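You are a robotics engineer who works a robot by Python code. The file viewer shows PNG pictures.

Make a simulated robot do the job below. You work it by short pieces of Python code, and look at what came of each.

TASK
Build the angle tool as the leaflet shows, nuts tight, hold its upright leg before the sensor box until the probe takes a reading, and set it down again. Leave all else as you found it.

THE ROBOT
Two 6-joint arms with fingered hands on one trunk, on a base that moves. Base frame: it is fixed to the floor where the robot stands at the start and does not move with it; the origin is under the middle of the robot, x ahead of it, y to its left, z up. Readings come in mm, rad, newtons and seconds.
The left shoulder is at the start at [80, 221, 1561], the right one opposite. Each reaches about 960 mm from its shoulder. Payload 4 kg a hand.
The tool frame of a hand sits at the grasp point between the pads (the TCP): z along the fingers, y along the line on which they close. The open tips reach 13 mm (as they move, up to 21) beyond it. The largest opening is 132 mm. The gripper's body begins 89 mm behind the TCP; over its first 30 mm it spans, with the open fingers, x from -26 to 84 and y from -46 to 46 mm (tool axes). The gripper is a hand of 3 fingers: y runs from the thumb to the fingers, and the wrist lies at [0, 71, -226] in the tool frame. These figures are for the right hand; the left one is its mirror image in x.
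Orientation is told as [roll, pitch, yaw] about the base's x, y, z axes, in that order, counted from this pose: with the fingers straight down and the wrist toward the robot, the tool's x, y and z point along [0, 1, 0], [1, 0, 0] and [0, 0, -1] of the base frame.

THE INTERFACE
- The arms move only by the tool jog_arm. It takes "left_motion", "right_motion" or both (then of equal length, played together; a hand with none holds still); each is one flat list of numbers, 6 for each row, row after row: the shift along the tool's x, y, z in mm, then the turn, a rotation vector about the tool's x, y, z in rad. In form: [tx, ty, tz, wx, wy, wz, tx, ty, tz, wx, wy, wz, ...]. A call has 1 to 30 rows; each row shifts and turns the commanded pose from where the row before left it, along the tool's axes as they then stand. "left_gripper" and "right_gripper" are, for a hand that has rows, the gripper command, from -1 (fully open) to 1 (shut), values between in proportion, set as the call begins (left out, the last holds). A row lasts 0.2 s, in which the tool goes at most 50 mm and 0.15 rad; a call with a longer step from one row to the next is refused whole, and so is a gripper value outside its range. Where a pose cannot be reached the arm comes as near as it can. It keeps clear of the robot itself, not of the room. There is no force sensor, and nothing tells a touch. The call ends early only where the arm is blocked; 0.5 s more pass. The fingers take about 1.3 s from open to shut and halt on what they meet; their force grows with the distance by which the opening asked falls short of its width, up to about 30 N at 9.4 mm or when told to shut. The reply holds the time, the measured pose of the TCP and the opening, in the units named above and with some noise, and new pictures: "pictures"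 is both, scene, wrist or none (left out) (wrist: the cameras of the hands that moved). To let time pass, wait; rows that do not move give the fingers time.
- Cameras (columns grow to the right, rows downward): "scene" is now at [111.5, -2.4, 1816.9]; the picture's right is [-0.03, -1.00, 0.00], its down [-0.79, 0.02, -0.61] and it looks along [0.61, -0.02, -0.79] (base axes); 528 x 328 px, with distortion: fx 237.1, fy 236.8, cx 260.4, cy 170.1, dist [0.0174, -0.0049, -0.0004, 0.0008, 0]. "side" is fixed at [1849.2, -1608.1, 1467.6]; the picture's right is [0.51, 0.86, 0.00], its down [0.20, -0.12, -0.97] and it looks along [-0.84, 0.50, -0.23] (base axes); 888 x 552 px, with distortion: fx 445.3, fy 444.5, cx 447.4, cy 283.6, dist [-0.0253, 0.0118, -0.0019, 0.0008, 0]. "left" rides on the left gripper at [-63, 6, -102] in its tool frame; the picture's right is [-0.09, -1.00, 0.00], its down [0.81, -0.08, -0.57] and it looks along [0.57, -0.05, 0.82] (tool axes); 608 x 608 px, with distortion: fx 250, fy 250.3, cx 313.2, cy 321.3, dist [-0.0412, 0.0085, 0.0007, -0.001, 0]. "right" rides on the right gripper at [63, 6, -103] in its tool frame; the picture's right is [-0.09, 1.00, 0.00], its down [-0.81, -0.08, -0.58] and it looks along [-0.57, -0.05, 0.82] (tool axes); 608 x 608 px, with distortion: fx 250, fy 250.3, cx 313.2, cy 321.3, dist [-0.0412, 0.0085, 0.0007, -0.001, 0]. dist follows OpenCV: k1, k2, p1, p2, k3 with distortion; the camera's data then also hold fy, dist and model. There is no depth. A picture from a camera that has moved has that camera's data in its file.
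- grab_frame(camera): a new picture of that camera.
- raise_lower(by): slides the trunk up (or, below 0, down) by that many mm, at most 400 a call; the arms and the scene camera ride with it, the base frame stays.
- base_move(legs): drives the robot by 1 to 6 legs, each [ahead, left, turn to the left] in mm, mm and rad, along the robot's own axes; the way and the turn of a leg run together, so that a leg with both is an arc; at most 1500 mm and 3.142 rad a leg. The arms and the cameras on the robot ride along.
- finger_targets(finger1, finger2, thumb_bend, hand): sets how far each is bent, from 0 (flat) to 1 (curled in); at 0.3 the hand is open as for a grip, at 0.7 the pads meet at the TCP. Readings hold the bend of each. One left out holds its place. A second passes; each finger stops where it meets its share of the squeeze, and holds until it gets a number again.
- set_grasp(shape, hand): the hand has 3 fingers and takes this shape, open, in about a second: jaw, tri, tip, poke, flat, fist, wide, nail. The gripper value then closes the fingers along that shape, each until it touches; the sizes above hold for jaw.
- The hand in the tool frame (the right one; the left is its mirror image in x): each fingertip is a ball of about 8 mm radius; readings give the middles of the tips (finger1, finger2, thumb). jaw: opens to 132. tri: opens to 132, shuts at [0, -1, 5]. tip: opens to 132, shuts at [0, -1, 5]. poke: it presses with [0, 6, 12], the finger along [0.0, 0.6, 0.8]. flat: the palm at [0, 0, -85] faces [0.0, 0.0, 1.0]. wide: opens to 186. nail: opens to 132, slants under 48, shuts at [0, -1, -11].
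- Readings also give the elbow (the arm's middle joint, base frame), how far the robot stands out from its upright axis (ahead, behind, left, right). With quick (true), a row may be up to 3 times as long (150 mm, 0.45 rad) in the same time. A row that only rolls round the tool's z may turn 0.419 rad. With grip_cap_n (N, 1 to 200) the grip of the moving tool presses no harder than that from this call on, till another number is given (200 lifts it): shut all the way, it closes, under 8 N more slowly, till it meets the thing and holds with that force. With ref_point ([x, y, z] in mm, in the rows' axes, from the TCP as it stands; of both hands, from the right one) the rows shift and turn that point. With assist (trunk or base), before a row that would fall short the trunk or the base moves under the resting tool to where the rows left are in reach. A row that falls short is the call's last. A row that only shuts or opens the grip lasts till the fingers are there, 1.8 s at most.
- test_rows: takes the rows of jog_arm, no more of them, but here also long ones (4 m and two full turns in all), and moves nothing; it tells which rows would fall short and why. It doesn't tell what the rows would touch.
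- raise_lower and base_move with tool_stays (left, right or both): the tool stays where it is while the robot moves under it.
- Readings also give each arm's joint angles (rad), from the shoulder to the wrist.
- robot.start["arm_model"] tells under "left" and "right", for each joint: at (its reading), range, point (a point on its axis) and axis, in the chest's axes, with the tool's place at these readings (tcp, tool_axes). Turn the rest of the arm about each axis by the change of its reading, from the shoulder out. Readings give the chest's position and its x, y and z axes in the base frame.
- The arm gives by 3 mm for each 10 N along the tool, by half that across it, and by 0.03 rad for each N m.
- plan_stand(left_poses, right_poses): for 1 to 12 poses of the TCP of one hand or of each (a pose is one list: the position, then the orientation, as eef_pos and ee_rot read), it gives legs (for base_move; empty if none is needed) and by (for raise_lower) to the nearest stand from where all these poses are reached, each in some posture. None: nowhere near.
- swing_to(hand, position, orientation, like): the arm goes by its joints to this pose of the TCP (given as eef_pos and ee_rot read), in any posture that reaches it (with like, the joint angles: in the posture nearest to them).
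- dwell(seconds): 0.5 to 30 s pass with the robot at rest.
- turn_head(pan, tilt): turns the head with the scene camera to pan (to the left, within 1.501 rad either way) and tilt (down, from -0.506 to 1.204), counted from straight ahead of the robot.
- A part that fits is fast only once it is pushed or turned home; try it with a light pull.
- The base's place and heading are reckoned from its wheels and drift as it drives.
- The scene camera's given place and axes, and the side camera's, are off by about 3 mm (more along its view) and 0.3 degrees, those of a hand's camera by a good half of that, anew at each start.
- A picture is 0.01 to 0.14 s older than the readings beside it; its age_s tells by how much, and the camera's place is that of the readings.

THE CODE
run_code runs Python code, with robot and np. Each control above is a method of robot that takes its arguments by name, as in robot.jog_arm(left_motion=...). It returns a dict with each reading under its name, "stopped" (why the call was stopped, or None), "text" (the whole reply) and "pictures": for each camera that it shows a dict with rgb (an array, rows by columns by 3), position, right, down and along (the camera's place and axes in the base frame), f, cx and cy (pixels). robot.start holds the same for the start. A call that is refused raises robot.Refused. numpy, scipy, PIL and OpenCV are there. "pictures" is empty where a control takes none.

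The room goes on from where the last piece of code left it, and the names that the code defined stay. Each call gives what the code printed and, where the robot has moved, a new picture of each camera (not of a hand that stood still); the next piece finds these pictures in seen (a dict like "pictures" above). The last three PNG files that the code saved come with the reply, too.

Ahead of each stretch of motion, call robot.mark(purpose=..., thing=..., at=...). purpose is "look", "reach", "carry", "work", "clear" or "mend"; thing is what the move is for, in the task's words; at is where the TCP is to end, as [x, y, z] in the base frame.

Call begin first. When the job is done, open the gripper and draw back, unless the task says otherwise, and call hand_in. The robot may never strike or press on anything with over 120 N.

Request:
begin()

```text
The code runs in /workdir/runs/start0.
time: 0.0
left_eef_pos: [727.9, 220.0, 1030.4]
left_ee_rot: [0.0, -0.499, 0.0]
left_grip_width: 131.9
left_shape: jaw
left_bend: [0.3, 0.3, 0.3]
left_fingertips: [[-11.8, 74.0, 5.1], [12.4, 73.8, 5.2], [-0.4, -75.3, 4.1]]
left_joint angles: [0.0, 0.639, 0.0, 0.991, 0.0, -1.826, 0.0]
left_elbow: [336.6, 220.3, 1283.4]
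right_eef_pos: [635.8, -247.0, 986.1]
right_ee_rot: [0.0, 0.001, 0.001]
right_grip_width: 132.1
right_shape: jaw
right_bend: [0.3, 0.3, 0.3]
right_fingertips: [[13.2, 74.9, 5.1], [-11.6, 73.9, 4.8], [0.0, -75.1, 4.0]]
right_joint angles: [0.042, 0.817, 0.0, 0.515, -0.03, -2.026, -0.045]
right_elbow: [378.9, -235.6, 1332.7]
trunk travel left (down, up): [-814.0, 26.0]
robot x, y, heading: [1.3, -4.3, -0.005]
stands out: [807.0, 290.0, 292.0, 296.0]
chest position: [6.3, -0.5, 1562.6]
chest axes: [[1.0, 0.0, -0.0038], [0.0, 1.0, 0.0001], [0.0038, -0.0001, 1.0]]
head pan, tilt: [-0.031, 0.915]
at 0 s; pictures: scene, right, left, side
```

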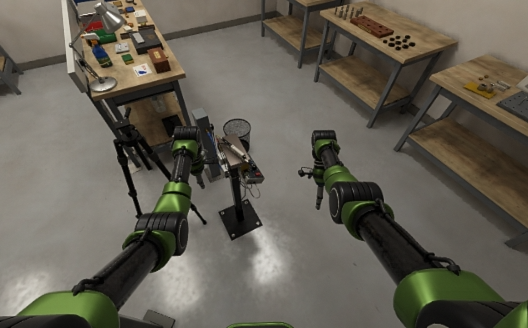

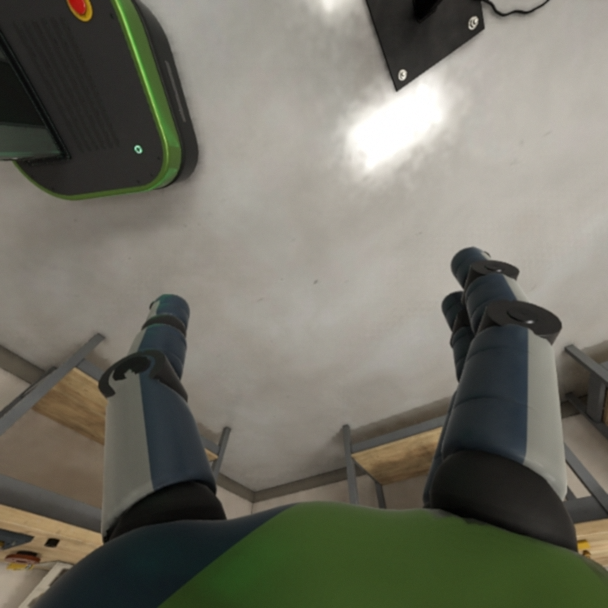

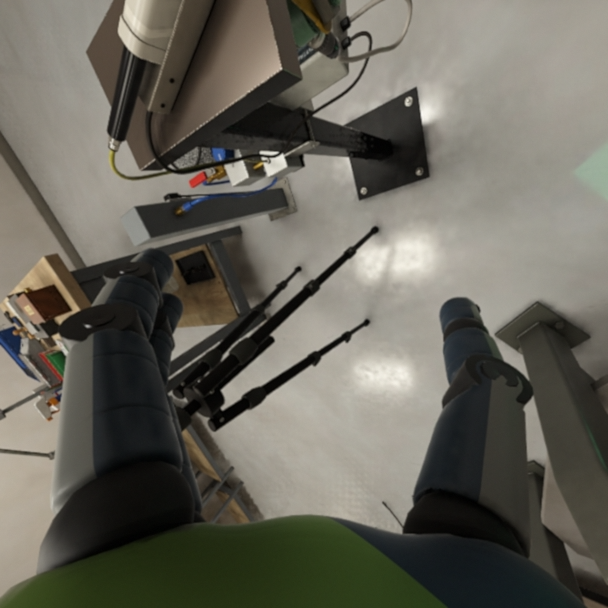

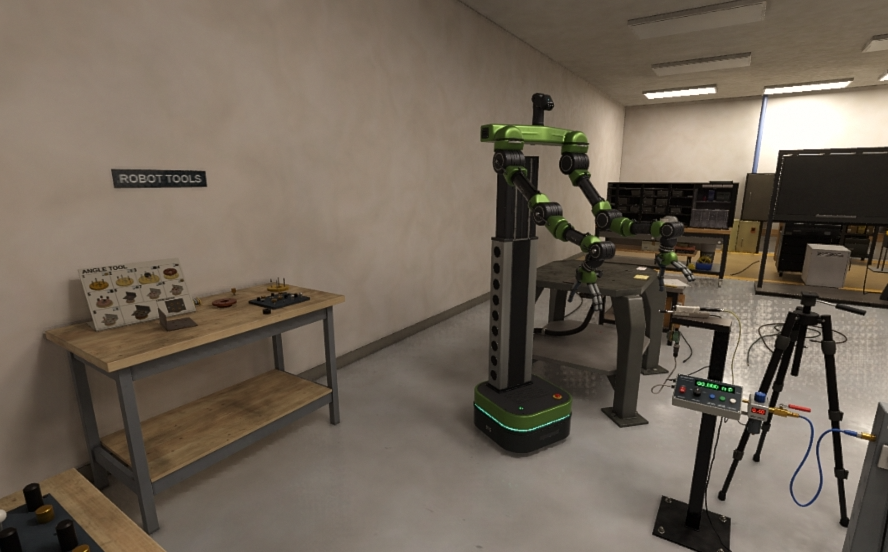

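```python
import cv2, numpy as np, json
from PIL import Image
print(robot.start.keys())
print(robot.start['arm_model'])
P=robot.start['pictures']
for k,v in P.items(): print(k,{a:b for a,b in v.items() if a!='rgb'})
def crop(img,x0,y0,x1,y1,s,name):
    im=Image.fromarray(img[y0:y1,x0:x1]).resize((int((x1-x0)*s),int((y1-y0)*s)),Image.LANCZOS); im.save(name)
side=robot.grab_frame(camera='side')
print(side.keys())
s=side['pictures']['side']['rgb']
crop(s,60,240,360,380,4,'a.png')
crop(s,620,260,888,552,3.5,'b.png')
```

```text
dict_keys(['stopped', 'text', 'time', 'left_eef_pos', 'left_ee_rot', 'left_grip_width', 'left_shape', 'left_bend', 'left_fingertips', 'left_joint angles', 'left_elbow', 'right_eef_pos', 'right_ee_rot', 'right_grip_width', 'right_shape', 'right_bend', 'right_fingertips', 'right_joint angles', 'right_elbow', 'trunk travel left (down, up)', 'robot x, y, heading', 'stands out', 'chest position', 'chest axes', 'head pan, tilt', 'pictures', 'arm_model'])
{'left': {'at': [0.0, 0.63897, 0.0, 0.99065, -0.00017, -1.82509, -0.00052], 'range': [[-1.8675, 1.8675], [-1.15192, 2.16421], [0.0, 0.0], [0.03491, 2.56563], [-2.86234, 2.86234], [-2.00713, 2.00713], [-3.00197, 3.00197]], 'point': [[73.7, 221.0, 104.0], [74.1, 220.9, 0.4], [141.5, 220.9, -89.6], [329.3, 220.9, -277.0], [440.9, 220.9, -308.0], [673.0, 220.9, -293.5], [659.6, 220.9, -362.2]], 'axis': [[-0.0038, 0.0001, 1.0], [-0.0001, -1.0, 0.0001], [0.0, 0.0, 0.0], [-0.0001, -1.0, 0.0001], [-0.998, 0.0, -0.0626], [0.0, -1.0, -0.0001], [0.1905, -0.0001, 0.9817]], 'slides': [False, False, False, False, False, False, False], 'tcp': [720.6, 220.9, -525.0], 'tool_axes': [[0.0006, 1.0, 0.0], [0.8744, -0.0005, 0.4851], [0.4851, -0.0003, -0.8744]]}, 'right': {'at': [0.04154, 0.81612, 0.0, 0.5147, -0.02967, -2.0258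, -0.04485], 'range': [[-1.8675, 1.8675], [-1.15192, 2.16421], [0.0, 0.0], [0.03491, 2.56563], [-2.86234, 2.86234], [-2.00713, 2.00713], [-3.00197, 3.00197]], 'point': [[73.7, -220.7, 104.1], [74.1, -220.7, 0.4], [156.3, -224.1, -76.3], [373.9, -233.2, -227.7], [471.3, -237.2, -290.2], [697.2, -246.6, -344.7], [652.5, -246.6, -398.6]], 'axis': [[0.0038, -0.0001, -1.0], [-0.0415, -0.9991, -0.0001], [0.0, 0.0, 0.0], [-0.0415, -0.9991, -0.0001], [0.9714, -0.0404, -0.2342], [-0.0346, -0.999, 0.0287], [-0.6381, -0.0001, -0.77]], 'slides': [False, False, False, False, False, False, False], 'tcp': [627.9, -246.6, -570.7], 'tool_axes': [[0.0, 1.0, -0.0001], [1.0, 0.0, 0.0061], [0.0061, -0.0001, -1.0]]}}
scene {'position': array([ 111.5,   -2.4, 1816.9]), 'right': array([-0.0306, -0.9995,  0.    ]), 'down': array([-0.7938,  0.0243, -0.6076]), 'along': array([ 0.6074, -0.0186, -0.7942]), 'f': 237.1, 'cx': 260.4, 'cy': 170.1, 'fy': 236.8, 'dist': array([ 0.0174, -0.0049, -0.0004,  0.0008,  0.    ]), 'model': 'radial', 'age_s': 0.022}
right {'position': array([ 642.1, -183.8, 1088.4]), 'right': array([ 9.958e-01, -9.220e-02,  8.000e-04]), 'down': array([-0.0757, -0.8137,  0.5763]), 'along': array([-0.0526, -0.5739, -0.8172]), 'f': 250.0, 'cx': 313.2, 'cy': 321.3, 'fy': 250.3, 'dist': array([-0.0412,  0.0085,  0.0007, -0.001 ,  0.    ]), 'model': 'radial', 'age_s': 0.026}
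left {'position': array([ 685.1,  158.3, 1124.4]), 'right': array([-0.8738, -0.0921, -0.4777]), 'down': array([-0.3425,  0.8137,  0.4697]), 'along': array([ 0.3454,  0.5739, -0.7425]), 'f': 250.0, 'cx': 313.2, 'cy': 321.3, 'fy': 250.3, 'dist': array([-0.0412,  0.0085,  0.0007, -0.001 ,  0.    ]), 'model': 'radial', 'age_s': 0.025}
side {'position': array([ 1849.2, -1608.1,  1467.6]), 'right': array([0.5088, 0.8609, 0.    ]), 'down': array([ 0.1962, -0.1159, -0.9737]), 'along': array([-0.8382,  0.4954, -0.2278]), 'f': 445.3, 'cx': 447.4, 'cy': 283.6, 'fy': 444.5, 'dist': array([-0.0253,  0.0118, -0.0019,  0.0008,  0.    ]), 'model': 'radial', 'age_s': 0.102}
dict_keys(['stopped', 'text', 'taken', 'pictures'])
at 0 s; pictures: a.png, b.png
```

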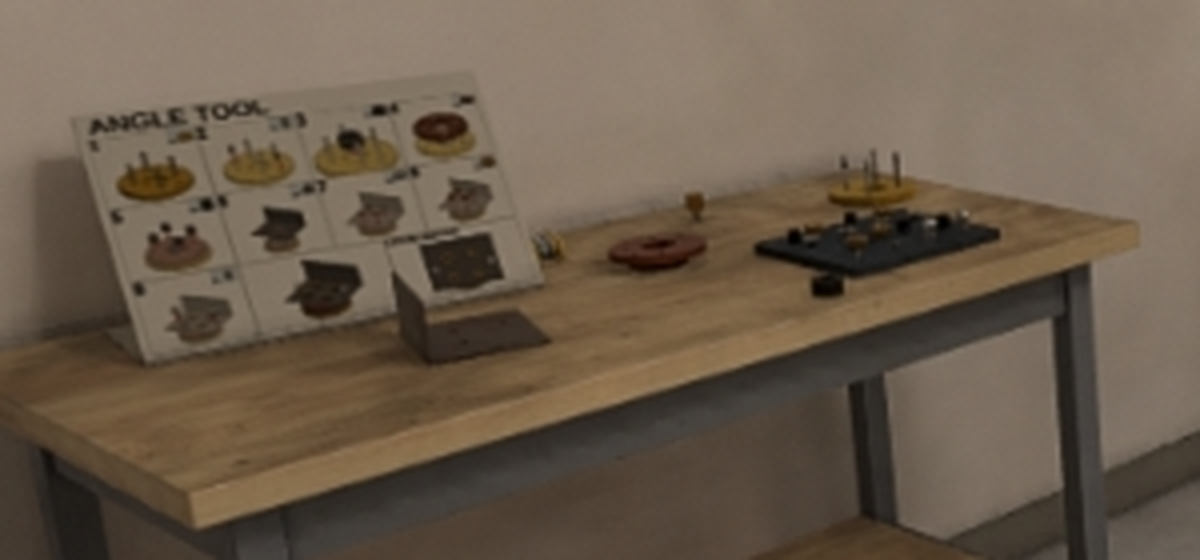

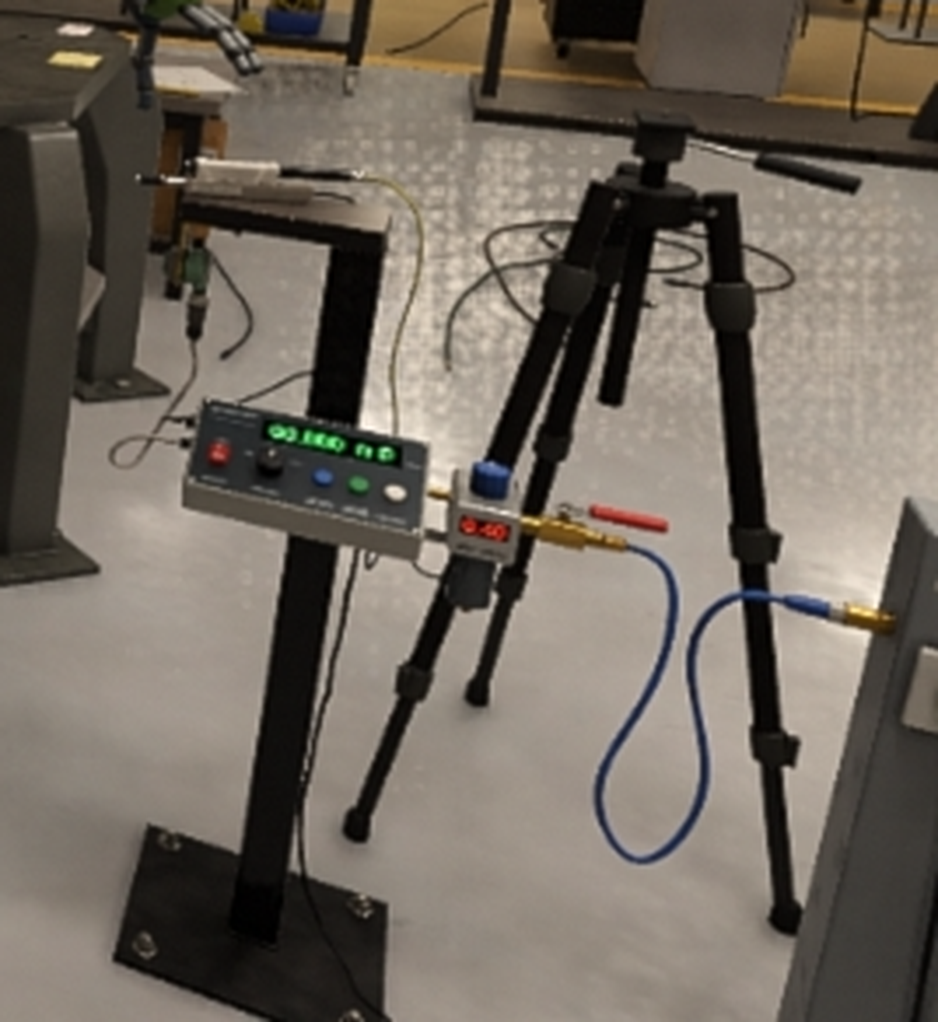

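```python
from scipy.spatial.transform import Rotation as Rot
np.set_printoptions(precision=1,suppress=True,linewidth=160)
def Kof(c): return np.array([[c['f'],0,c['cx']],[0,c.get('fy',c['f']),c['cy']],[0,0,1.]])
def Rof(c): return np.array([c['right'],c['down'],c['along']],float)
def ray(c,u,v):
    p=cv2.undistortPointsIter(np.array([[[u,v]]],float),Kof(c),np.array(c['dist'],float),None,None,(3,50,1e-9))[0,0]
    d=Rof(c).T@np.array([p[0],p[1],1.]); return np.array(c['position'],float),d/np.linalg.norm(d)
def onz(c,u,v,z):
    o,d=ray(c,u,v); return o+d*(z-o[2])/d[2]
def proj(c,X):
    X=np.atleast_2d(np.array(X,float)); Xc=(X-c['position'])@Rof(c).T
    p,_=cv2.projectPoints(Xc,np.zeros(3),np.zeros(3),Kof(c),np.array(c['dist'],float)); p=p[:,0]
    return p[0] if len(p)==1 else p
def tri(obs):
    A=np.zeros((3,3));b=np.zeros(3);rs=[]
    for c,u,v in obs:
        o,d=ray(c,u,v);M=np.eye(3)-np.outer(d,d);A+=M;b+=M@o;rs.append((o,M))
    X=np.linalg.solve(A,b); return X,[round(float(np.linalg.norm(M@(X-o))),1) for o,M in rs]
S=side['pictures']['side']
print(S.keys())
for n,(u,v) in dict(legFL=(151,531),legFR=(335,423),legBL=(101,487),standbase1=(653,534),standbase2=(731,518),standbase3=(662,496),t1=(722,499),t2=(756,461),t3=(845,523)).items(): print(n,onz(S,u,v,0))
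for z in (750,800,850,900):
    print(z,[onz(S,u,v,z)[:2] for u,v in [(108,363),(344,295),(45,331),(287,284)]])
C0=P['scene']
print(onz(C0,232,239,0),onz(C0,262,224,0),onz(C0,219,210,0))
crop(C0['rgb'],170,90,300,250,6,'a.png')
```

```text
dict_keys(['position', 'right', 'down', 'along', 'f', 'cx', 'cy', 'fy', 'dist', 'model', 'age_s', 'rgb'])
legFL [ -166.9 -1896.2     0. ]
legFR [-634.  -949.3    0. ]
legBL [ -623.1 -2124.1     0. ]
standbase1 [934.2 -52.1   0. ]
standbase2 [1055.8  327.6    0. ]
standbase3 [808.1 194.3   0. ]
t1 [967.8 417.7   0. ]
t2 [900.9 872.3   0. ]
t3 [1328.7  724.3    0. ]
750 [array([ -268.1, -1946.5]), array([-850.5, -779.3]), array([ -902.2, -2267.5]), array([-1354.4, -1031.6])]
800 [array([ -120.6, -1922.9]), array([-662.4, -837.1]), array([ -710.5, -2221.6]), array([-1131.2, -1071.7])]
850 [array([   26.9, -1899.3]), array([-474.3, -894.8]), array([ -518.8, -2175.6]), array([ -908. , -1111.9])]
900 [array([  174.4, -1875.8]), array([-286.2, -952.6]), array([ -327.1, -2129.7]), array([ -684.7, -1152.1])]
[823.4 199.9   0. ] [942.8 -40.9   0. ] [1082.3  321.8    0. ]
at 0 s; pictures: a.png
```

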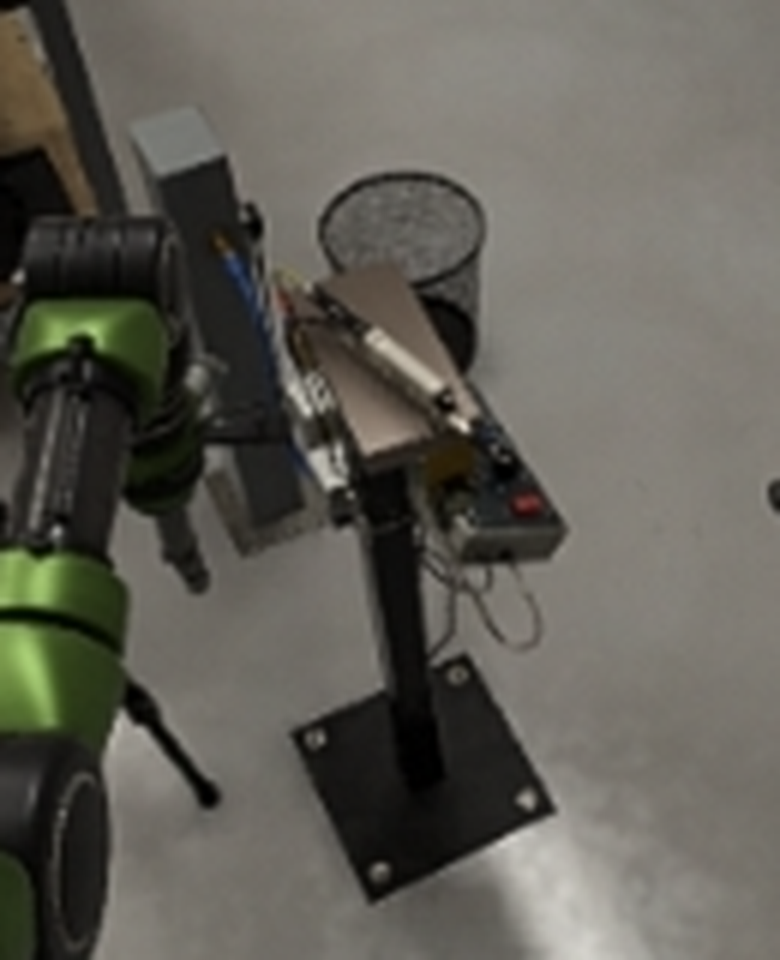

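```python
L0=P['left']
crop(L0['rgb'],70,0,440,250,3,'a.png')
def avg(cam,n=6):
    fs=[robot.grab_frame(camera=cam)['pictures'][cam] for i in range(n)]
    c=dict(fs[-1]); c['rgb']=np.clip(np.mean([f['rgb'].astype(float) for f in fs],0)+.5,0,255).astype(np.uint8); 
    for k in ('position','right','down','along'): c[k]=np.mean([f[k] for f in fs],0)
    return c
S=avg('side',8)
crop(S['rgb'],645,290,765,430,8,'b.png')
crop(S['rgb'],70,255,210,340,9,'c.png')
print(tri([(C0,170+468/6,90+432/6),(S,620+138/3.5,260+180/3.5)]))
print(tri([(C0,170+365/6,90+458/6),(S,620+180/3.5,260+195/3.5)]))
```

```text
(array([806.5,  25.4, 952.7]), [14.9, 14.9])
(array([808. , 109. , 921.6]), [14.5, 14.5])
at 0 s; pictures: a.png, b.png, c.png
```

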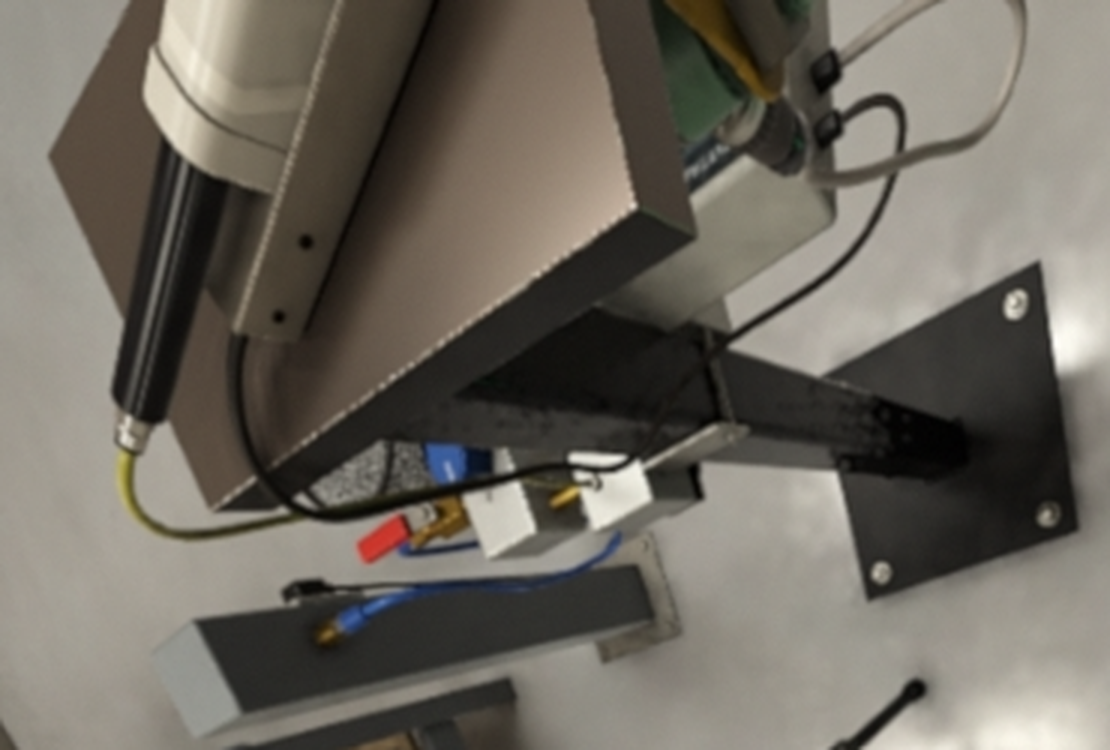

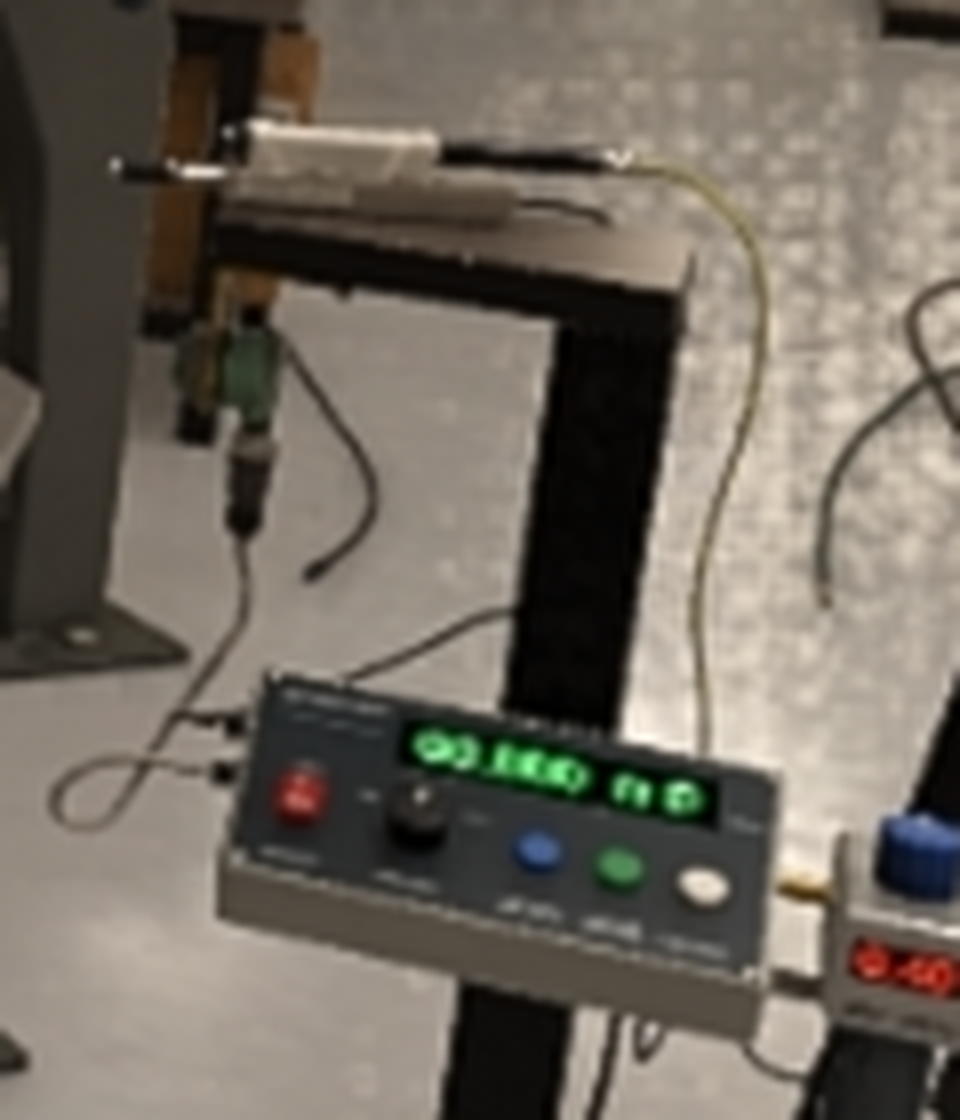

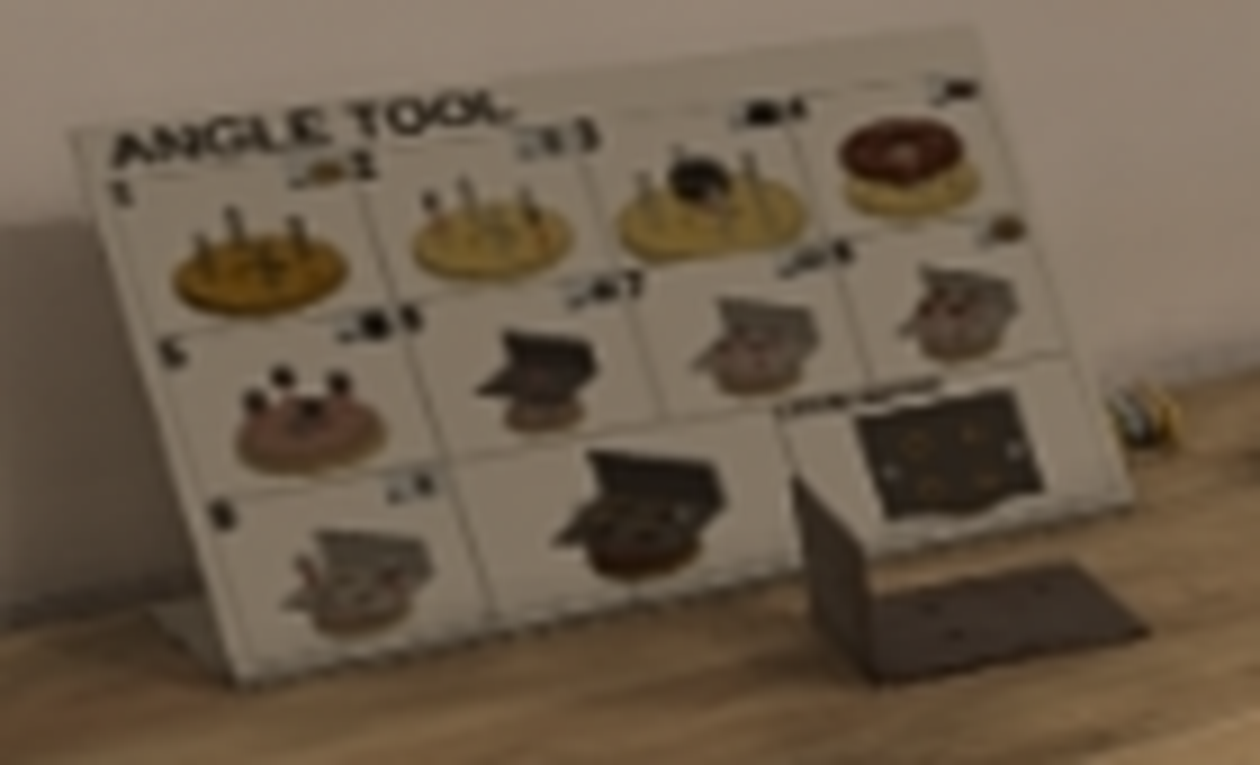

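```python
A=np.array([-120.6,-1922.9]);B=np.array([-662.4,-837.1])
e=(B-A)/np.linalg.norm(B-A); n=np.array([-e[1],e[0]])
print(e,n,np.arctan2(n[1],n[0]),np.linalg.norm(B-A))
for nm,(u,v) in dict(yellow=(278,290),mat1=(249,302),mat2=(273,309),mat3=(310,299),red=(224,305),angle1=(167,330),angle2=(197,325),leaf1=(96,331),leaf2=(195,311),blackring=(267,313),brass=(233,295),thing=(197,304)).items():
    X=onz(S,u,v,800); print(nm,X,'along',(X[:2]-A)@e,'deep',(X[:2]-A)@n)
```

```text
[-0.4  0.9] [-0.9 -0.4] -2.6787558353009797 1213.4697688859003
yellow [ -989.7 -1153.9   800. ] along 1076.1262781889925 deep 434.34988782870255
mat1 [ -779.4 -1348.    800. ] along 808.5586010611734 deep 332.76763644829674
mat2 [ -565.4 -1255.7   800. ] along 795.5511311544926 deep 100.08724435149666
mat3 [ -672.3 -1034.7   800. ] along 1041.021597718224 deep 97.05949246781431
red [ -781.9 -1475.5   800. ] along 695.6010077679 deep 391.9617962371443
angle1 [ -450.7 -1738.6   800. ] along 312.34105920037564 deep 213.06344873883603
angle2 [ -463.9 -1616.4   800. ] along 427.57607785295875 deep 170.34925327365673
leaf1 [ -595.4 -2019.9   800. ] along 125.1989265768243 deep 468.1012705312598
leaf2 [ -731.2 -1617.6   800. ] along 545.789843534866 deep 410.0759631297602
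blackring [ -504.2 -1295.6   800. ] along 732.5684867176168 deep 63.19033138039407
brass [ -995.6 -1410.2   800. ] along 849.4446499033818 deep 553.9910178661804
thing [ -879.2 -1603.9   800. ] along 624.1257347221178 deep 536.3369189413474
at 0 s; pictures: none, as the robot has not moved
```

```python
robot.mark(purpose='reach',thing='parts of the angle tool on the bench',at=[-600,-1380,1000])
r=robot.base_move(legs=[[150,-300,-1.75]])
print(r['text'])
```

```text
time: 4.8
left_eef_pos: [-0.8, -1019.4, 1030.6]
left_ee_rot: [0.001, -0.497, -1.715]
left_grip_width: 131.9
left_shape: jaw
left_bend: [0.3, 0.3, 0.3]
left_fingertips: [[-11.8, 74.0, 5.1], [12.4, 73.8, 5.2], [-0.4, -75.3, 4.1]]
left_joint angles: [0.0, 0.641, 0.0, 0.99, 0.0, -1.826, 0.0]
left_elbow: [50.8, -630.0, 1282.3]
right_eef_pos: [-451.2, -860.5, 984.9]
right_ee_rot: [0.001, 0.002, -1.717]
right_grip_width: 132.1
right_shape: jaw
right_bend: [0.3, 0.3, 0.3]
right_fingertips: [[13.2, 74.9, 5.1], [-11.6, 73.9, 4.8], [0.0, -75.1, 4.0]]
right_joint angles: [0.042, 0.82, 0.0, 0.508, -0.03, -2.025, -0.045]
right_elbow: [-400.6, -611.1, 1336.2]
trunk travel left (down, up): [-814.0, 26.0]
robot x, y, heading: [-114.9, -266.7, -1.715]
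stands out: [807.0, 290.0, 293.0, 295.0]
chest position: [-118.0, -273.2, 1561.6]
chest axes: [[-0.1437, -0.9896, -0.0036], [0.9896, -0.1437, -0.0005], [-0.0001, -0.0036, 1.0]]
head pan, tilt: [-0.03, 0.915]
cut short: leg 1
at 5 s; pictures: scene, right, left, side
```

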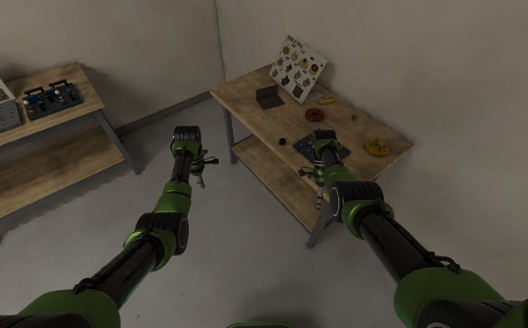

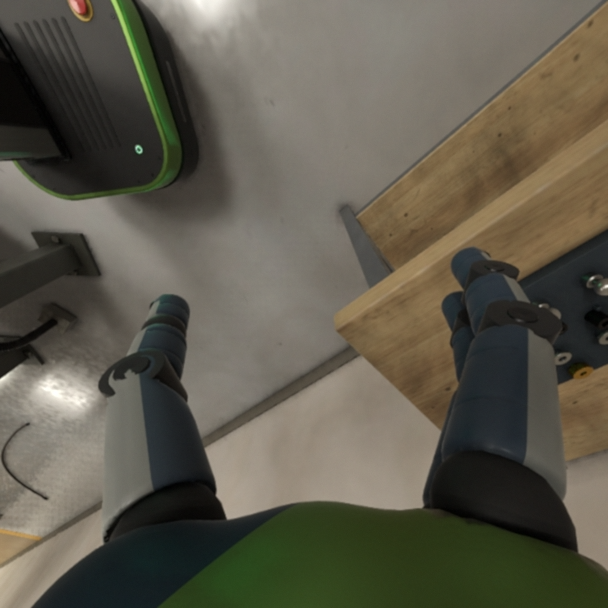

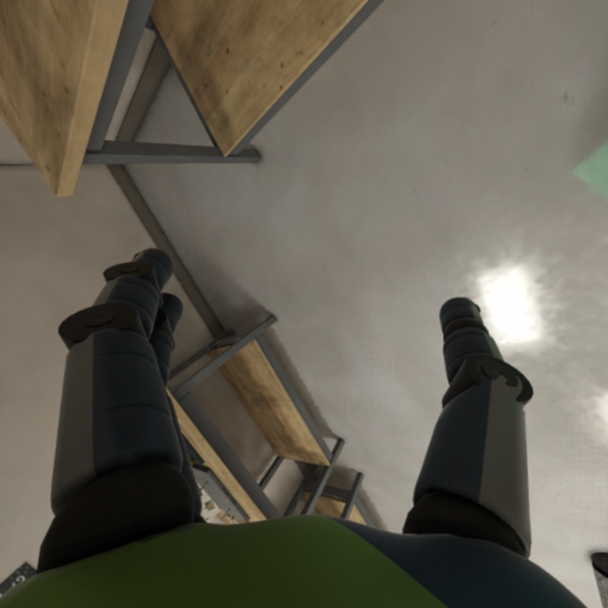

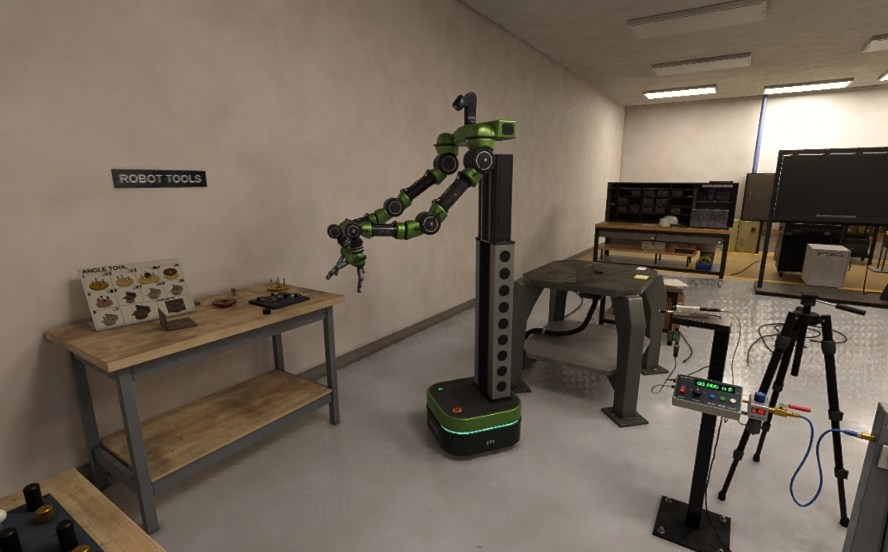

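```python
print(r['stopped'])
C1=avg('scene',6)
crop(C1['rgb'],200,25,420,185,5,'a.png')
S1=avg('side',3)
crop(S1['rgb'],300,80,680,470,2.5,'b.png')
for nm,(a,b) in dict(FL=((210,91),(108,363)),FR=((343,201),(344,295)),yel=((377,146),(278,289)),ring=((282,141),(267,311)),red=((315,115),(224,302))).items():
    print(nm,tri([(C1,*a),(S,*b)]))
```

```text
None
FL (array([  -38.5, -1904.8,   819.4]), [9.6, 9.6])
FR (array([-616.1, -862.2,  820.7]), [12.8, 12.8])
yel (array([ -939.8, -1167.8,   825.6]), [9.6, 9.6])
ring (array([ -424.3, -1305.4,   833. ]), [0.1, 0.1])
red (array([ -676. , -1479.5,   843.6]), [0.7, 0.7])
at 5 s; pictures: a.png, b.png
```

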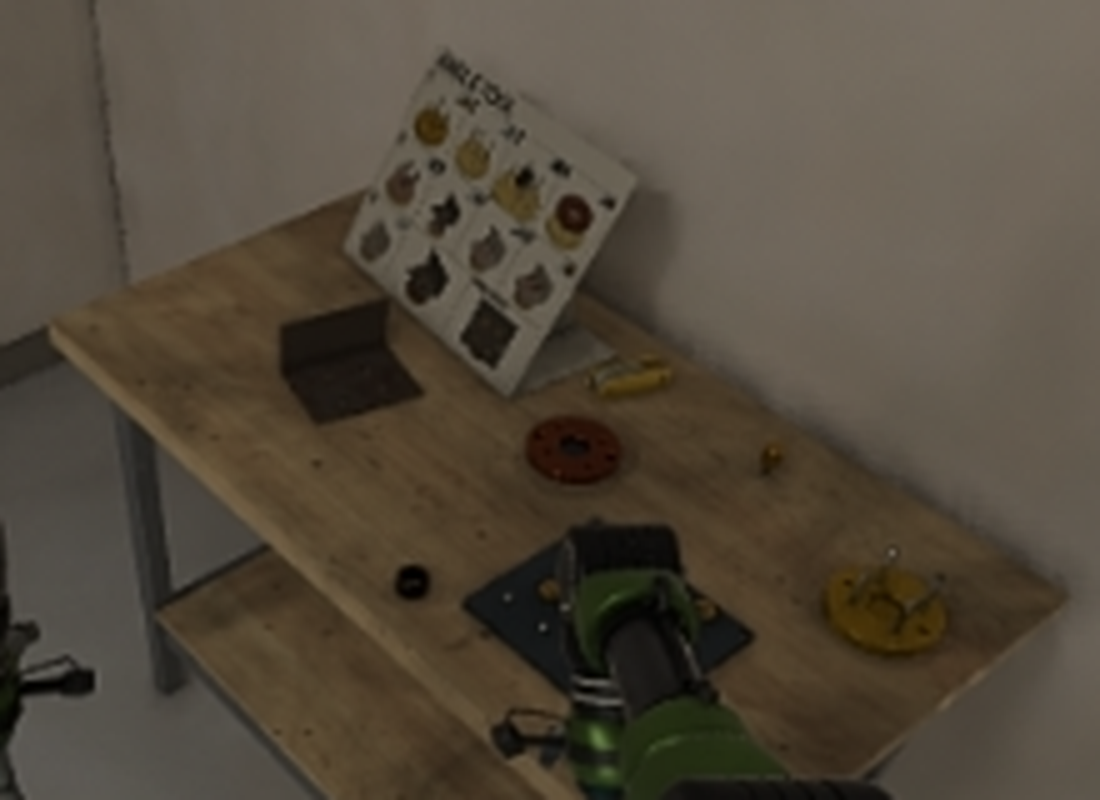

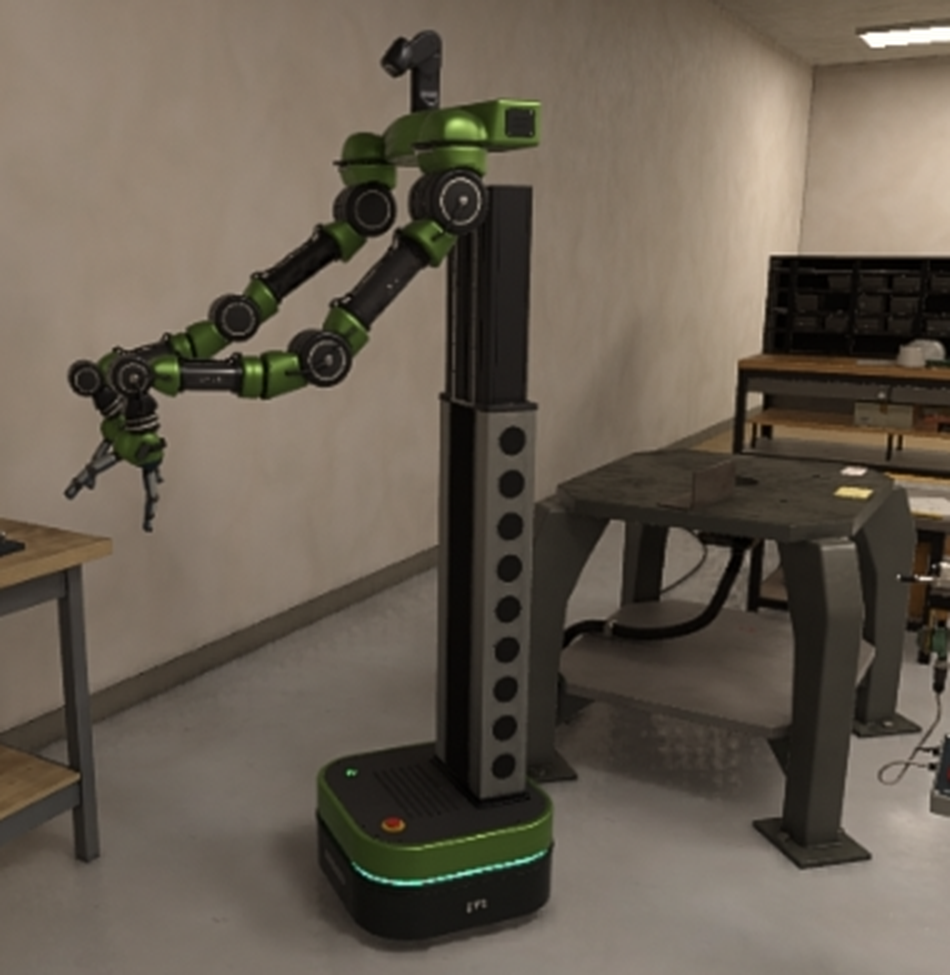

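```python
from scipy.optimize import least_squares
AM=robot.start['arm_model']
R0=np.array([[0,1,0],[1,0,0],[0,0,-1.]]).T  # columns: tool x,y,z
def rpy2R(rpy): return Rot.from_euler('xyz',rpy).as_matrix()@R0
def R2rpy(R): return Rot.from_matrix(R@R0.T).as_euler('xyz')
def rv(a,t):
    a=np.asarray(a,float); K=np.array([[0,-a[2],a[1]],[a[2],0,-a[0]],[-a[1],a[0],0]]); return np.eye(3)+np.sin(t)*K+(1-np.cos(t))*K@K
def Rz(t): return rv([0,0,1],t)
def Rx(t): return rv([1,0,0],t)
def Ry(t): return rv([0,1,0],t)
JI=[0,1,3,4,5,6]
def fk(h,q,full=False):
    m=AM[h];R=np.eye(3);t=np.zeros(3);pts=[];axs=[]
    for i in JI:
        a=np.array(m['axis'][i]);a/=np.linalg.norm(a);p=np.array(m['point'][i])
        pts.append(R@p+t);axs.append(R@a)
        Ri=rv(a,q[i]-m['at'][i]); t=R@(p-Ri@p)+t; R=R@Ri
    T=Rot.from_matrix(np.array(m['tool_axes']).T).as_matrix()
    o=(R@np.array(m['tcp'])+t,R@T)
    return o+(pts,axs) if full else o
def ik(h,p,R,q0,it=40):
    q=np.array(q0,float);rg=np.array(AM[h]['range'])
    for k in range(it):
        pp,RR,pts,axs=fk(h,q,True)
        er=np.r_[p-pp,200*Rot.from_matrix(R@RR.T).as_rotvec()]
        if np.linalg.norm(er)<.05: break
        J=np.array([np.r_[np.cross(a,pp-o),200*a] for o,a in zip(pts,axs)]).T
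        d=np.linalg.solve(J.T@J+25*np.eye(6),J.T@er); m=np.abs(d).max()
        if m>.4:d*=.4/m
        q[JI]+=d; q=np.clip(q,rg[:,0],rg[:,1])
    return q,np.linalg.norm(er)
def chest(r): return np.array(r['chest position'],float),np.array(r['chest axes'],float).T
cp,cR=chest(r)
for h in ('left','right'):
    p,R=fk(h,r[h+'_joint angles']); print(cp+cR@p,r[h+'_eef_pos'],R2rpy(cR@R).round(3).tolist(),r[h+'_ee_rot'])
for nm,(u,v) in dict(FL=(210,90.5),FR=(343,201),BR=(413.5,144),yel=(377,148),ring=(282.5,142),red=(314.7,116),mat1=(293,146),mat2=(351,152),leaf1=(269,74),leaf2=(302,104),brass=(353.5,119),ang1=(256.5,99),ang2=(263.5,109.5),ang3=(284.5,103.5)).items(): print(nm,onz(C1,u,v,820))
# yaw range for fingers-down grasps, right arm, chest frame
for zc in (-570,-650,-730):
  for x in (450,550,650,750,850):
    out=''
    for sgn in (1,-1):
        q=np.array(r['right_joint angles']); ok=[]
        for yaw in np.arange(0,361,15)*sgn:
            q,er=ik('right',np.array([x,-150,zc]),rpy2R([0,0,np.radians(yaw)]),q); ok.append('#' if er<1 else '.')
        out+=' '+''.join(ok)
    print(zc,x,out)
```

```text
[   -3.  -1016.9  1034.9] [-0.8, -1019.4, 1030.6] [-0.001, -0.503, -1.715] [0.001, -0.497, -1.715]
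[-452.5 -857.1  989.2] [-451.2, -860.5, 984.9] [-0.001, -0.0, -1.715] [0.001, 0.002, -1.717]
FL [  -37.8 -1892.7   820. ]
FR [-624.8 -875.5  820. ]
BR [-1164.1 -1162.1   820. ]
yel [ -945.5 -1169.6   820. ]
ring [ -429.2 -1309.4   820. ]
red [ -684.7 -1498.3   820. ]
mat1 [ -481.2 -1267.9   820. ]
mat2 [ -789.  -1166.5   820. ]
leaf1 [ -492.2 -2029.5   820. ]
leaf2 [ -638.9 -1631.3   820. ]
brass [ -916.  -1427.3   820. ]
ang1 [ -347.1 -1738.8   820. ]
ang2 [ -374.  -1619.7   820. ]
ang3 [ -524.6 -1657.2   820. ]
-570 450  ......#######............ .....######..............
-570 550  .....########............ ....########.............
-570 650  ....#########............ ...#########.............
-570 750  .............###......... .........###.............
-570 850  ......................... .........................
-650 450  .....########............ ...########..............
-650 550  #############............ ############.............
-650 650  .............######...... ............######.......
-650 750  ......................... .........................
-650 850  ......................... .........................
-730 450  #############............ ############............#
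-730 550  .....########............ ....########.............
-730 650  ...........#............. ..........#..............
-730 750  ......................... .........................
-730 850  ......................... .........................
at 5 s; pictures: none, as the robot has not moved
```

```python
LF={}
for nm,(a,b) in dict(TL=((200+443/5,25+45/5),(70+68/9,255+128/9)),TR=((200+638/5,25+180/5),(70+972/9,255+22/9)),BL=((200+345/5,25+245/5),(70+238/9,255+685/9)),BR=((200+511/5,25+395/5),(70+1137/9,255+505/9))).items():
    X,er=tri([(C1,a[0]-.4,a[1]-.4),(S,b[0]-.45,b[1]-.45)]);LF[nm]=X;print(nm,X,er)
lc=np.mean(list(LF.values()),0); lu=LF['TR']+LF['BR']-LF['TL']-LF['BL']; lv=LF['TR']+LF['TL']-LF['BL']-LF['BR']
print(lc,np.linalg.norm(lu)/2,np.linalg.norm(lv)/2)
ln=np.cross(lu,lv);ln/=np.linalg.norm(ln);print(ln.round(3).tolist())
```

```text
TL [ -621.3 -2048.8  1088.7] [1.9, 1.9]
TR [ -763.1 -1663.3  1087.4] [1.8, 1.8]
BL [ -483.  -2002.5   835.6] [3.7, 3.7]
BR [ -630.8 -1615.5   830.8] [4.2, 4.2]
[ -624.6 -1832.5   960.6] 412.48050138251244 292.4093745323347
[0.815, 0.309, 0.49]
at 5 s; pictures: none, as the robot has not moved
```

```python
st={'r':r}
def pose(h,r=None):
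    r=r or st['r']; return np.array(r[h+'_eef_pos'],float),rpy2R(r[h+'_ee_rot'])
def interp(p0,Ra,wps,step=40,astep=.13):
    out=[];p,R=p0,Ra
    for w in wps:
        p1,R1=np.array(w[0],float),w[1]; s=w[2] if len(w)>2 else step
        d=Rot.from_matrix(R.T@R1).as_rotvec()
        n=int(max(1,np.ceil(np.linalg.norm(p1-p)/s),np.ceil(np.linalg.norm(d)/astep)))
        for i in range(1,n+1): out.append((p+(p1-p)*i/n,R@Rot.from_rotvec(d*i/n).as_matrix()))
        p,R=p1,R1
    return out
def torows(p,R,ps):
    rows=[]
    for p1,R1 in ps:
        rows+=list(R.T@(p1-p))+list(Rot.from_matrix(R.T@R1).as_rotvec()); p,R=p1,R1
    return [float(x) for x in rows]
def simq(h,ps,r=None,dz=0,q=None):
    r=r or st['r'];cp,cR=chest(r);cp=cp+[0,0,dz];q=np.array(r[h+'_joint angles'] if q is None else q);res=[]
    for p,R in ps:
        q,er=ik(h,cR.T@(p+[0,0,4]-cp),cR.T@R,q);res.append((q.copy(),er))
    return res
def show(h,ps,**k):
    for (q,er),(p,R) in zip(simq(h,ps,**k),ps): print(p,' '.join('%.2f'%x for x in q[JI]),'%.1f'%er)
CAMP={'left':np.array([-63,6,-102.]),'right':np.array([63,6,-103.])}
CAMR={}
for h in ('left','right'):
    p,R=pose(h,robot.start); c=P[h]; CAMP[h]=R.T@(c['position']-p); CAMR[h]=R.T@Rof(c).T; print(h,CAMP[h],CAMR[h].round(3).tolist())
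def legto(x,y,th,r=None):
    r=r or st['r'];x0,y0,h0=r['robot x, y, heading'];d=Rz(-h0)[:2,:2]@np.array([x-x0,y-y0]);t=(th-h0+np.pi)%(2*np.pi)-np.pi
    if abs(t)<1e-4: return [float(d[0]),float(d[1]),0.]
    V=np.array([[np.sin(t)/t,-(1-np.cos(t))/t],[(1-np.cos(t))/t,np.sin(t)/t]]);a=np.linalg.solve(V,d);return [float(a[0]),float(a[1]),float(t)]
goal=(-46,-1097,-2.635);leg=legto(*goal);print(leg)
# left camera pose at the goal
ux=lu/np.linalg.norm(lu);uy=np.cross(ln,ux)
al=-ln*np.cos(.42)+uy*np.sin(.42); dn=uy*np.cos(.42)+ln*np.sin(.42); rt=np.cross(dn,al)
Rc=np.array([rt,dn,al]).T; Rt=Rot.from_matrix(Rc@CAMR['left'].T).as_matrix(); pt=lc+275*ln-Rt@CAMP['left']
print(pt,R2rpy(Rt).round(2).tolist(),(pt-lc)@ln)
x0,y0,h0=r['robot x, y, heading']
prel=Rz(-goal[2])@(pt-[goal[0],goal[1],0]);Rrel=Rz(-goal[2])@Rt;print(prel)
pnow=Rz(h0)@prel+[x0,y0,0];Rnow=Rz(h0)@Rrel
ps=interp(*pose('left'),[(pnow,Rnow)]);show('left',ps)
for f in np.linspace(0.1,1,10):
    t=leg[2]*f;V=np.array([[np.sin(t)/t,-(1-np.cos(t))/t],[(1-np.cos(t))/t,np.sin(t)/t]]);c=np.array([x0,y0])+Rz(h0)[:2,:2]@V@(np.array(leg[:2])*f)
    hp=Rz(h0+t)@prel+[*c,0];rp=Rz(h0+t)@np.array([720,-245,975])+[*c,0]
    print(c,'deep',(c-[-38,-1893])@[-.874,-.485],hp,(hp-lc)@ln,rp,(rp-lc)@ln)
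```

```text
left [ -61.7    7.4 -103. ] [[-0.092, 0.814, 0.574], [-0.996, -0.076, -0.052], [0.001, -0.576, 0.817]]
right [  63.2    6.3 -102.3] [[-0.093, -0.814, -0.574], [0.996, -0.077, -0.052], [-0.002, -0.576, 0.817]]
[667.4476337541994, 547.5062138302579, -0.9199999999999999]
[ -510.9 -1790.9  1075.8] [0.86, 0.08, 1.87] 161.93186734856818
[ 743.2  381.2 1075.8]
[   10.4 -1022.1  1033.8] 0.00 0.63 1.01 -0.10 -1.81 -0.11 0.0
[   21.5 -1024.8  1037.1] 0.00 0.61 1.05 -0.19 -1.79 -0.22 0.0
[   32.7 -1027.4  1040.3] 0.00 0.58 1.09 -0.28 -1.76 -0.33 0.0
[   43.9 -1030.1  1043.5] 0.01 0.55 1.14 -0.36 -1.71 -0.43 0.0
[   55.  -1032.8  1046.7] 0.01 0.52 1.18 -0.43 -1.65 -0.54 0.0
[   66.2 -1035.5  1050. ] 0.02 0.49 1.22 -0.49 -1.58 -0.64 0.0
[   77.4 -1038.2  1053.2] 0.04 0.46 1.26 -0.54 -1.50 -0.74 0.0
[   88.6 -1040.9  1056.4] 0.05 0.43 1.30 -0.59 -1.41 -0.83 0.0
[   99.7 -1043.5  1059.6] 0.07 0.40 1.33 -0.62 -1.31 -0.93 0.0
[  110.9 -1046.2  1062.9] 0.10 0.37 1.35 -0.65 -1.21 -1.03 0.0
[  122.1 -1048.9  1066.1] 0.13 0.35 1.37 -0.66 -1.09 -1.12 0.0
[  133.2 -1051.6  1069.3] 0.16 0.33 1.39 -0.65 -0.97 -1.23 0.0
[  144.4 -1054.3  1072.5] 0.20 0.31 1.40 -0.63 -0.84 -1.34 0.0
[  155.6 -1057.   1075.8] 0.24 0.30 1.40 -0.58 -0.71 -1.48 0.0
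[ -73.8 -342.6] deep -720.6978303688608 [  123.  -1154.3  1075.8] 875.4737740845095 [-480.5 -985.2  975. ] 386.6392261547441
[ -39.8 -421.9] deep -711.9301250971018 [   81.5 -1248.3  1075.8] 812.6420116428177 [ -503.8 -1024.5   975. ] 355.4780713014656
[ -13.2 -504. ] deep -695.3159417142227 [   31.6 -1338.1  1075.8] 744.2178560068761 [ -530.6 -1061.4   975. ] 322.17369268456764
[   5.7 -588.2] deep -670.9958035106555 [  -26.3 -1422.9  1075.8] 670.7800408570237 [ -560.8 -1095.7   975. ] 287.00777979556443
[  16.8 -673.8] deep -639.1754109873131 [  -91.7 -1502.   1075.8] 592.9497055649144 [ -593.9 -1127.1   975. ] 250.27776704193306
[  19.9 -760. ] deep -600.1239020342244 [ -164.2 -1574.7  1075.8] 511.3851415769964 [ -629.8 -1155.3   975. ] 212.2943180374546
[  15.2 -846.2] deep -554.1715755537165 [ -243.  -1640.5  1075.8] 426.7762245645616 [ -668.1 -1180.1   975. ] 173.37869799950772
[   2.5 -931.6] deep -501.70709778181333 [ -327.6 -1698.8  1075.8] 339.8385794334193 [ -708.6 -1201.3   975. ] 133.860056477661
[  -17.9 -1015.4] deep -443.1742149368757 [ -417.1 -1749.1  1075.8] 251.3075275457267 [ -750.8 -1218.7   975. ] 94.07264339633599
[  -46. -1097.] deep -379.068 [ -510.9 -1790.9  1075.8] 161.93186734856812 [ -794.4 -1232.1   975. ] 54.352981958335796
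at 5 s; pictures: none, as the robot has not moved
```

```python
def upd(r):
    st['r']=r
    if r.get('stopped'): print('STOPPED',r['stopped'])
    tx=[l for l in r['text'].split('\n') if not l.startswith(('time','left_','right_','trunk','robot x','stands','chest','head pan'))]
    if tx: print(tx)
    return r
def rep(h,r=None):
    r=r or st['r'];print(h,'t',r['time'],r[h+'_eef_pos'],r[h+'_ee_rot'],'w',r[h+'_grip_width'],'q',r[h+'_joint angles'])
robot.mark(purpose='look',thing='leaflet',at=[float(x) for x in pt])
r=upd(robot.jog_arm(left_motion=torows(*pose('left'),ps)))
r=upd(robot.base_move(legs=[leg]))
print(r['text'])
```

```text
["left joints allow a turn about the tool's z of: [0.524, -5.236]"]
['cut short: leg 1']
time: 14.8
left_eef_pos: [-528.5, -1783.6, 1075.7]
left_ee_rot: [0.865, 0.079, 1.867]
left_grip_width: 131.9
left_shape: jaw
left_bend: [0.3, 0.3, 0.3]
left_fingertips: [[-11.8, 74.0, 5.1], [12.4, 73.8, 5.2], [-0.4, -75.3, 4.1]]
left_joint angles: [0.237, 0.29, 0.0, 1.41, -0.59, -0.716, -1.466]
left_elbow: [-128.3, -1425.2, 1212.2]
right_eef_pos: [-733.5, -1182.2, 985.3]
right_ee_rot: [0.0, 0.002, -2.645]
right_grip_width: 132.1
right_shape: jaw
right_bend: [0.3, 0.3, 0.3]
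right_fingertips: [[13.2, 74.9, 5.1], [-11.6, 73.9, 4.8], [0.0, -75.1, 4.0]]
right_joint angles: [0.042, 0.822, 0.0, 0.503, -0.03, -2.021, -0.045]
right_elbow: [-504.4, -1071.2, 1331.9]
trunk travel left (down, up): [-814.0, 26.0]
robot x, y, heading: [-53.6, -1096.4, -2.645]
stands out: [773.0, 290.0, 467.0, 295.0]
chest position: [-60.6, -1097.5, 1561.5]
chest axes: [[-0.8784, -0.4778, -0.003], [0.4778, -0.8785, -0.0001], [-0.0026, -0.0015, 1.0]]
head pan, tilt: [-0.031, 0.915]
cut short: leg 1
at 15 s; pictures: scene, right, left, side
```

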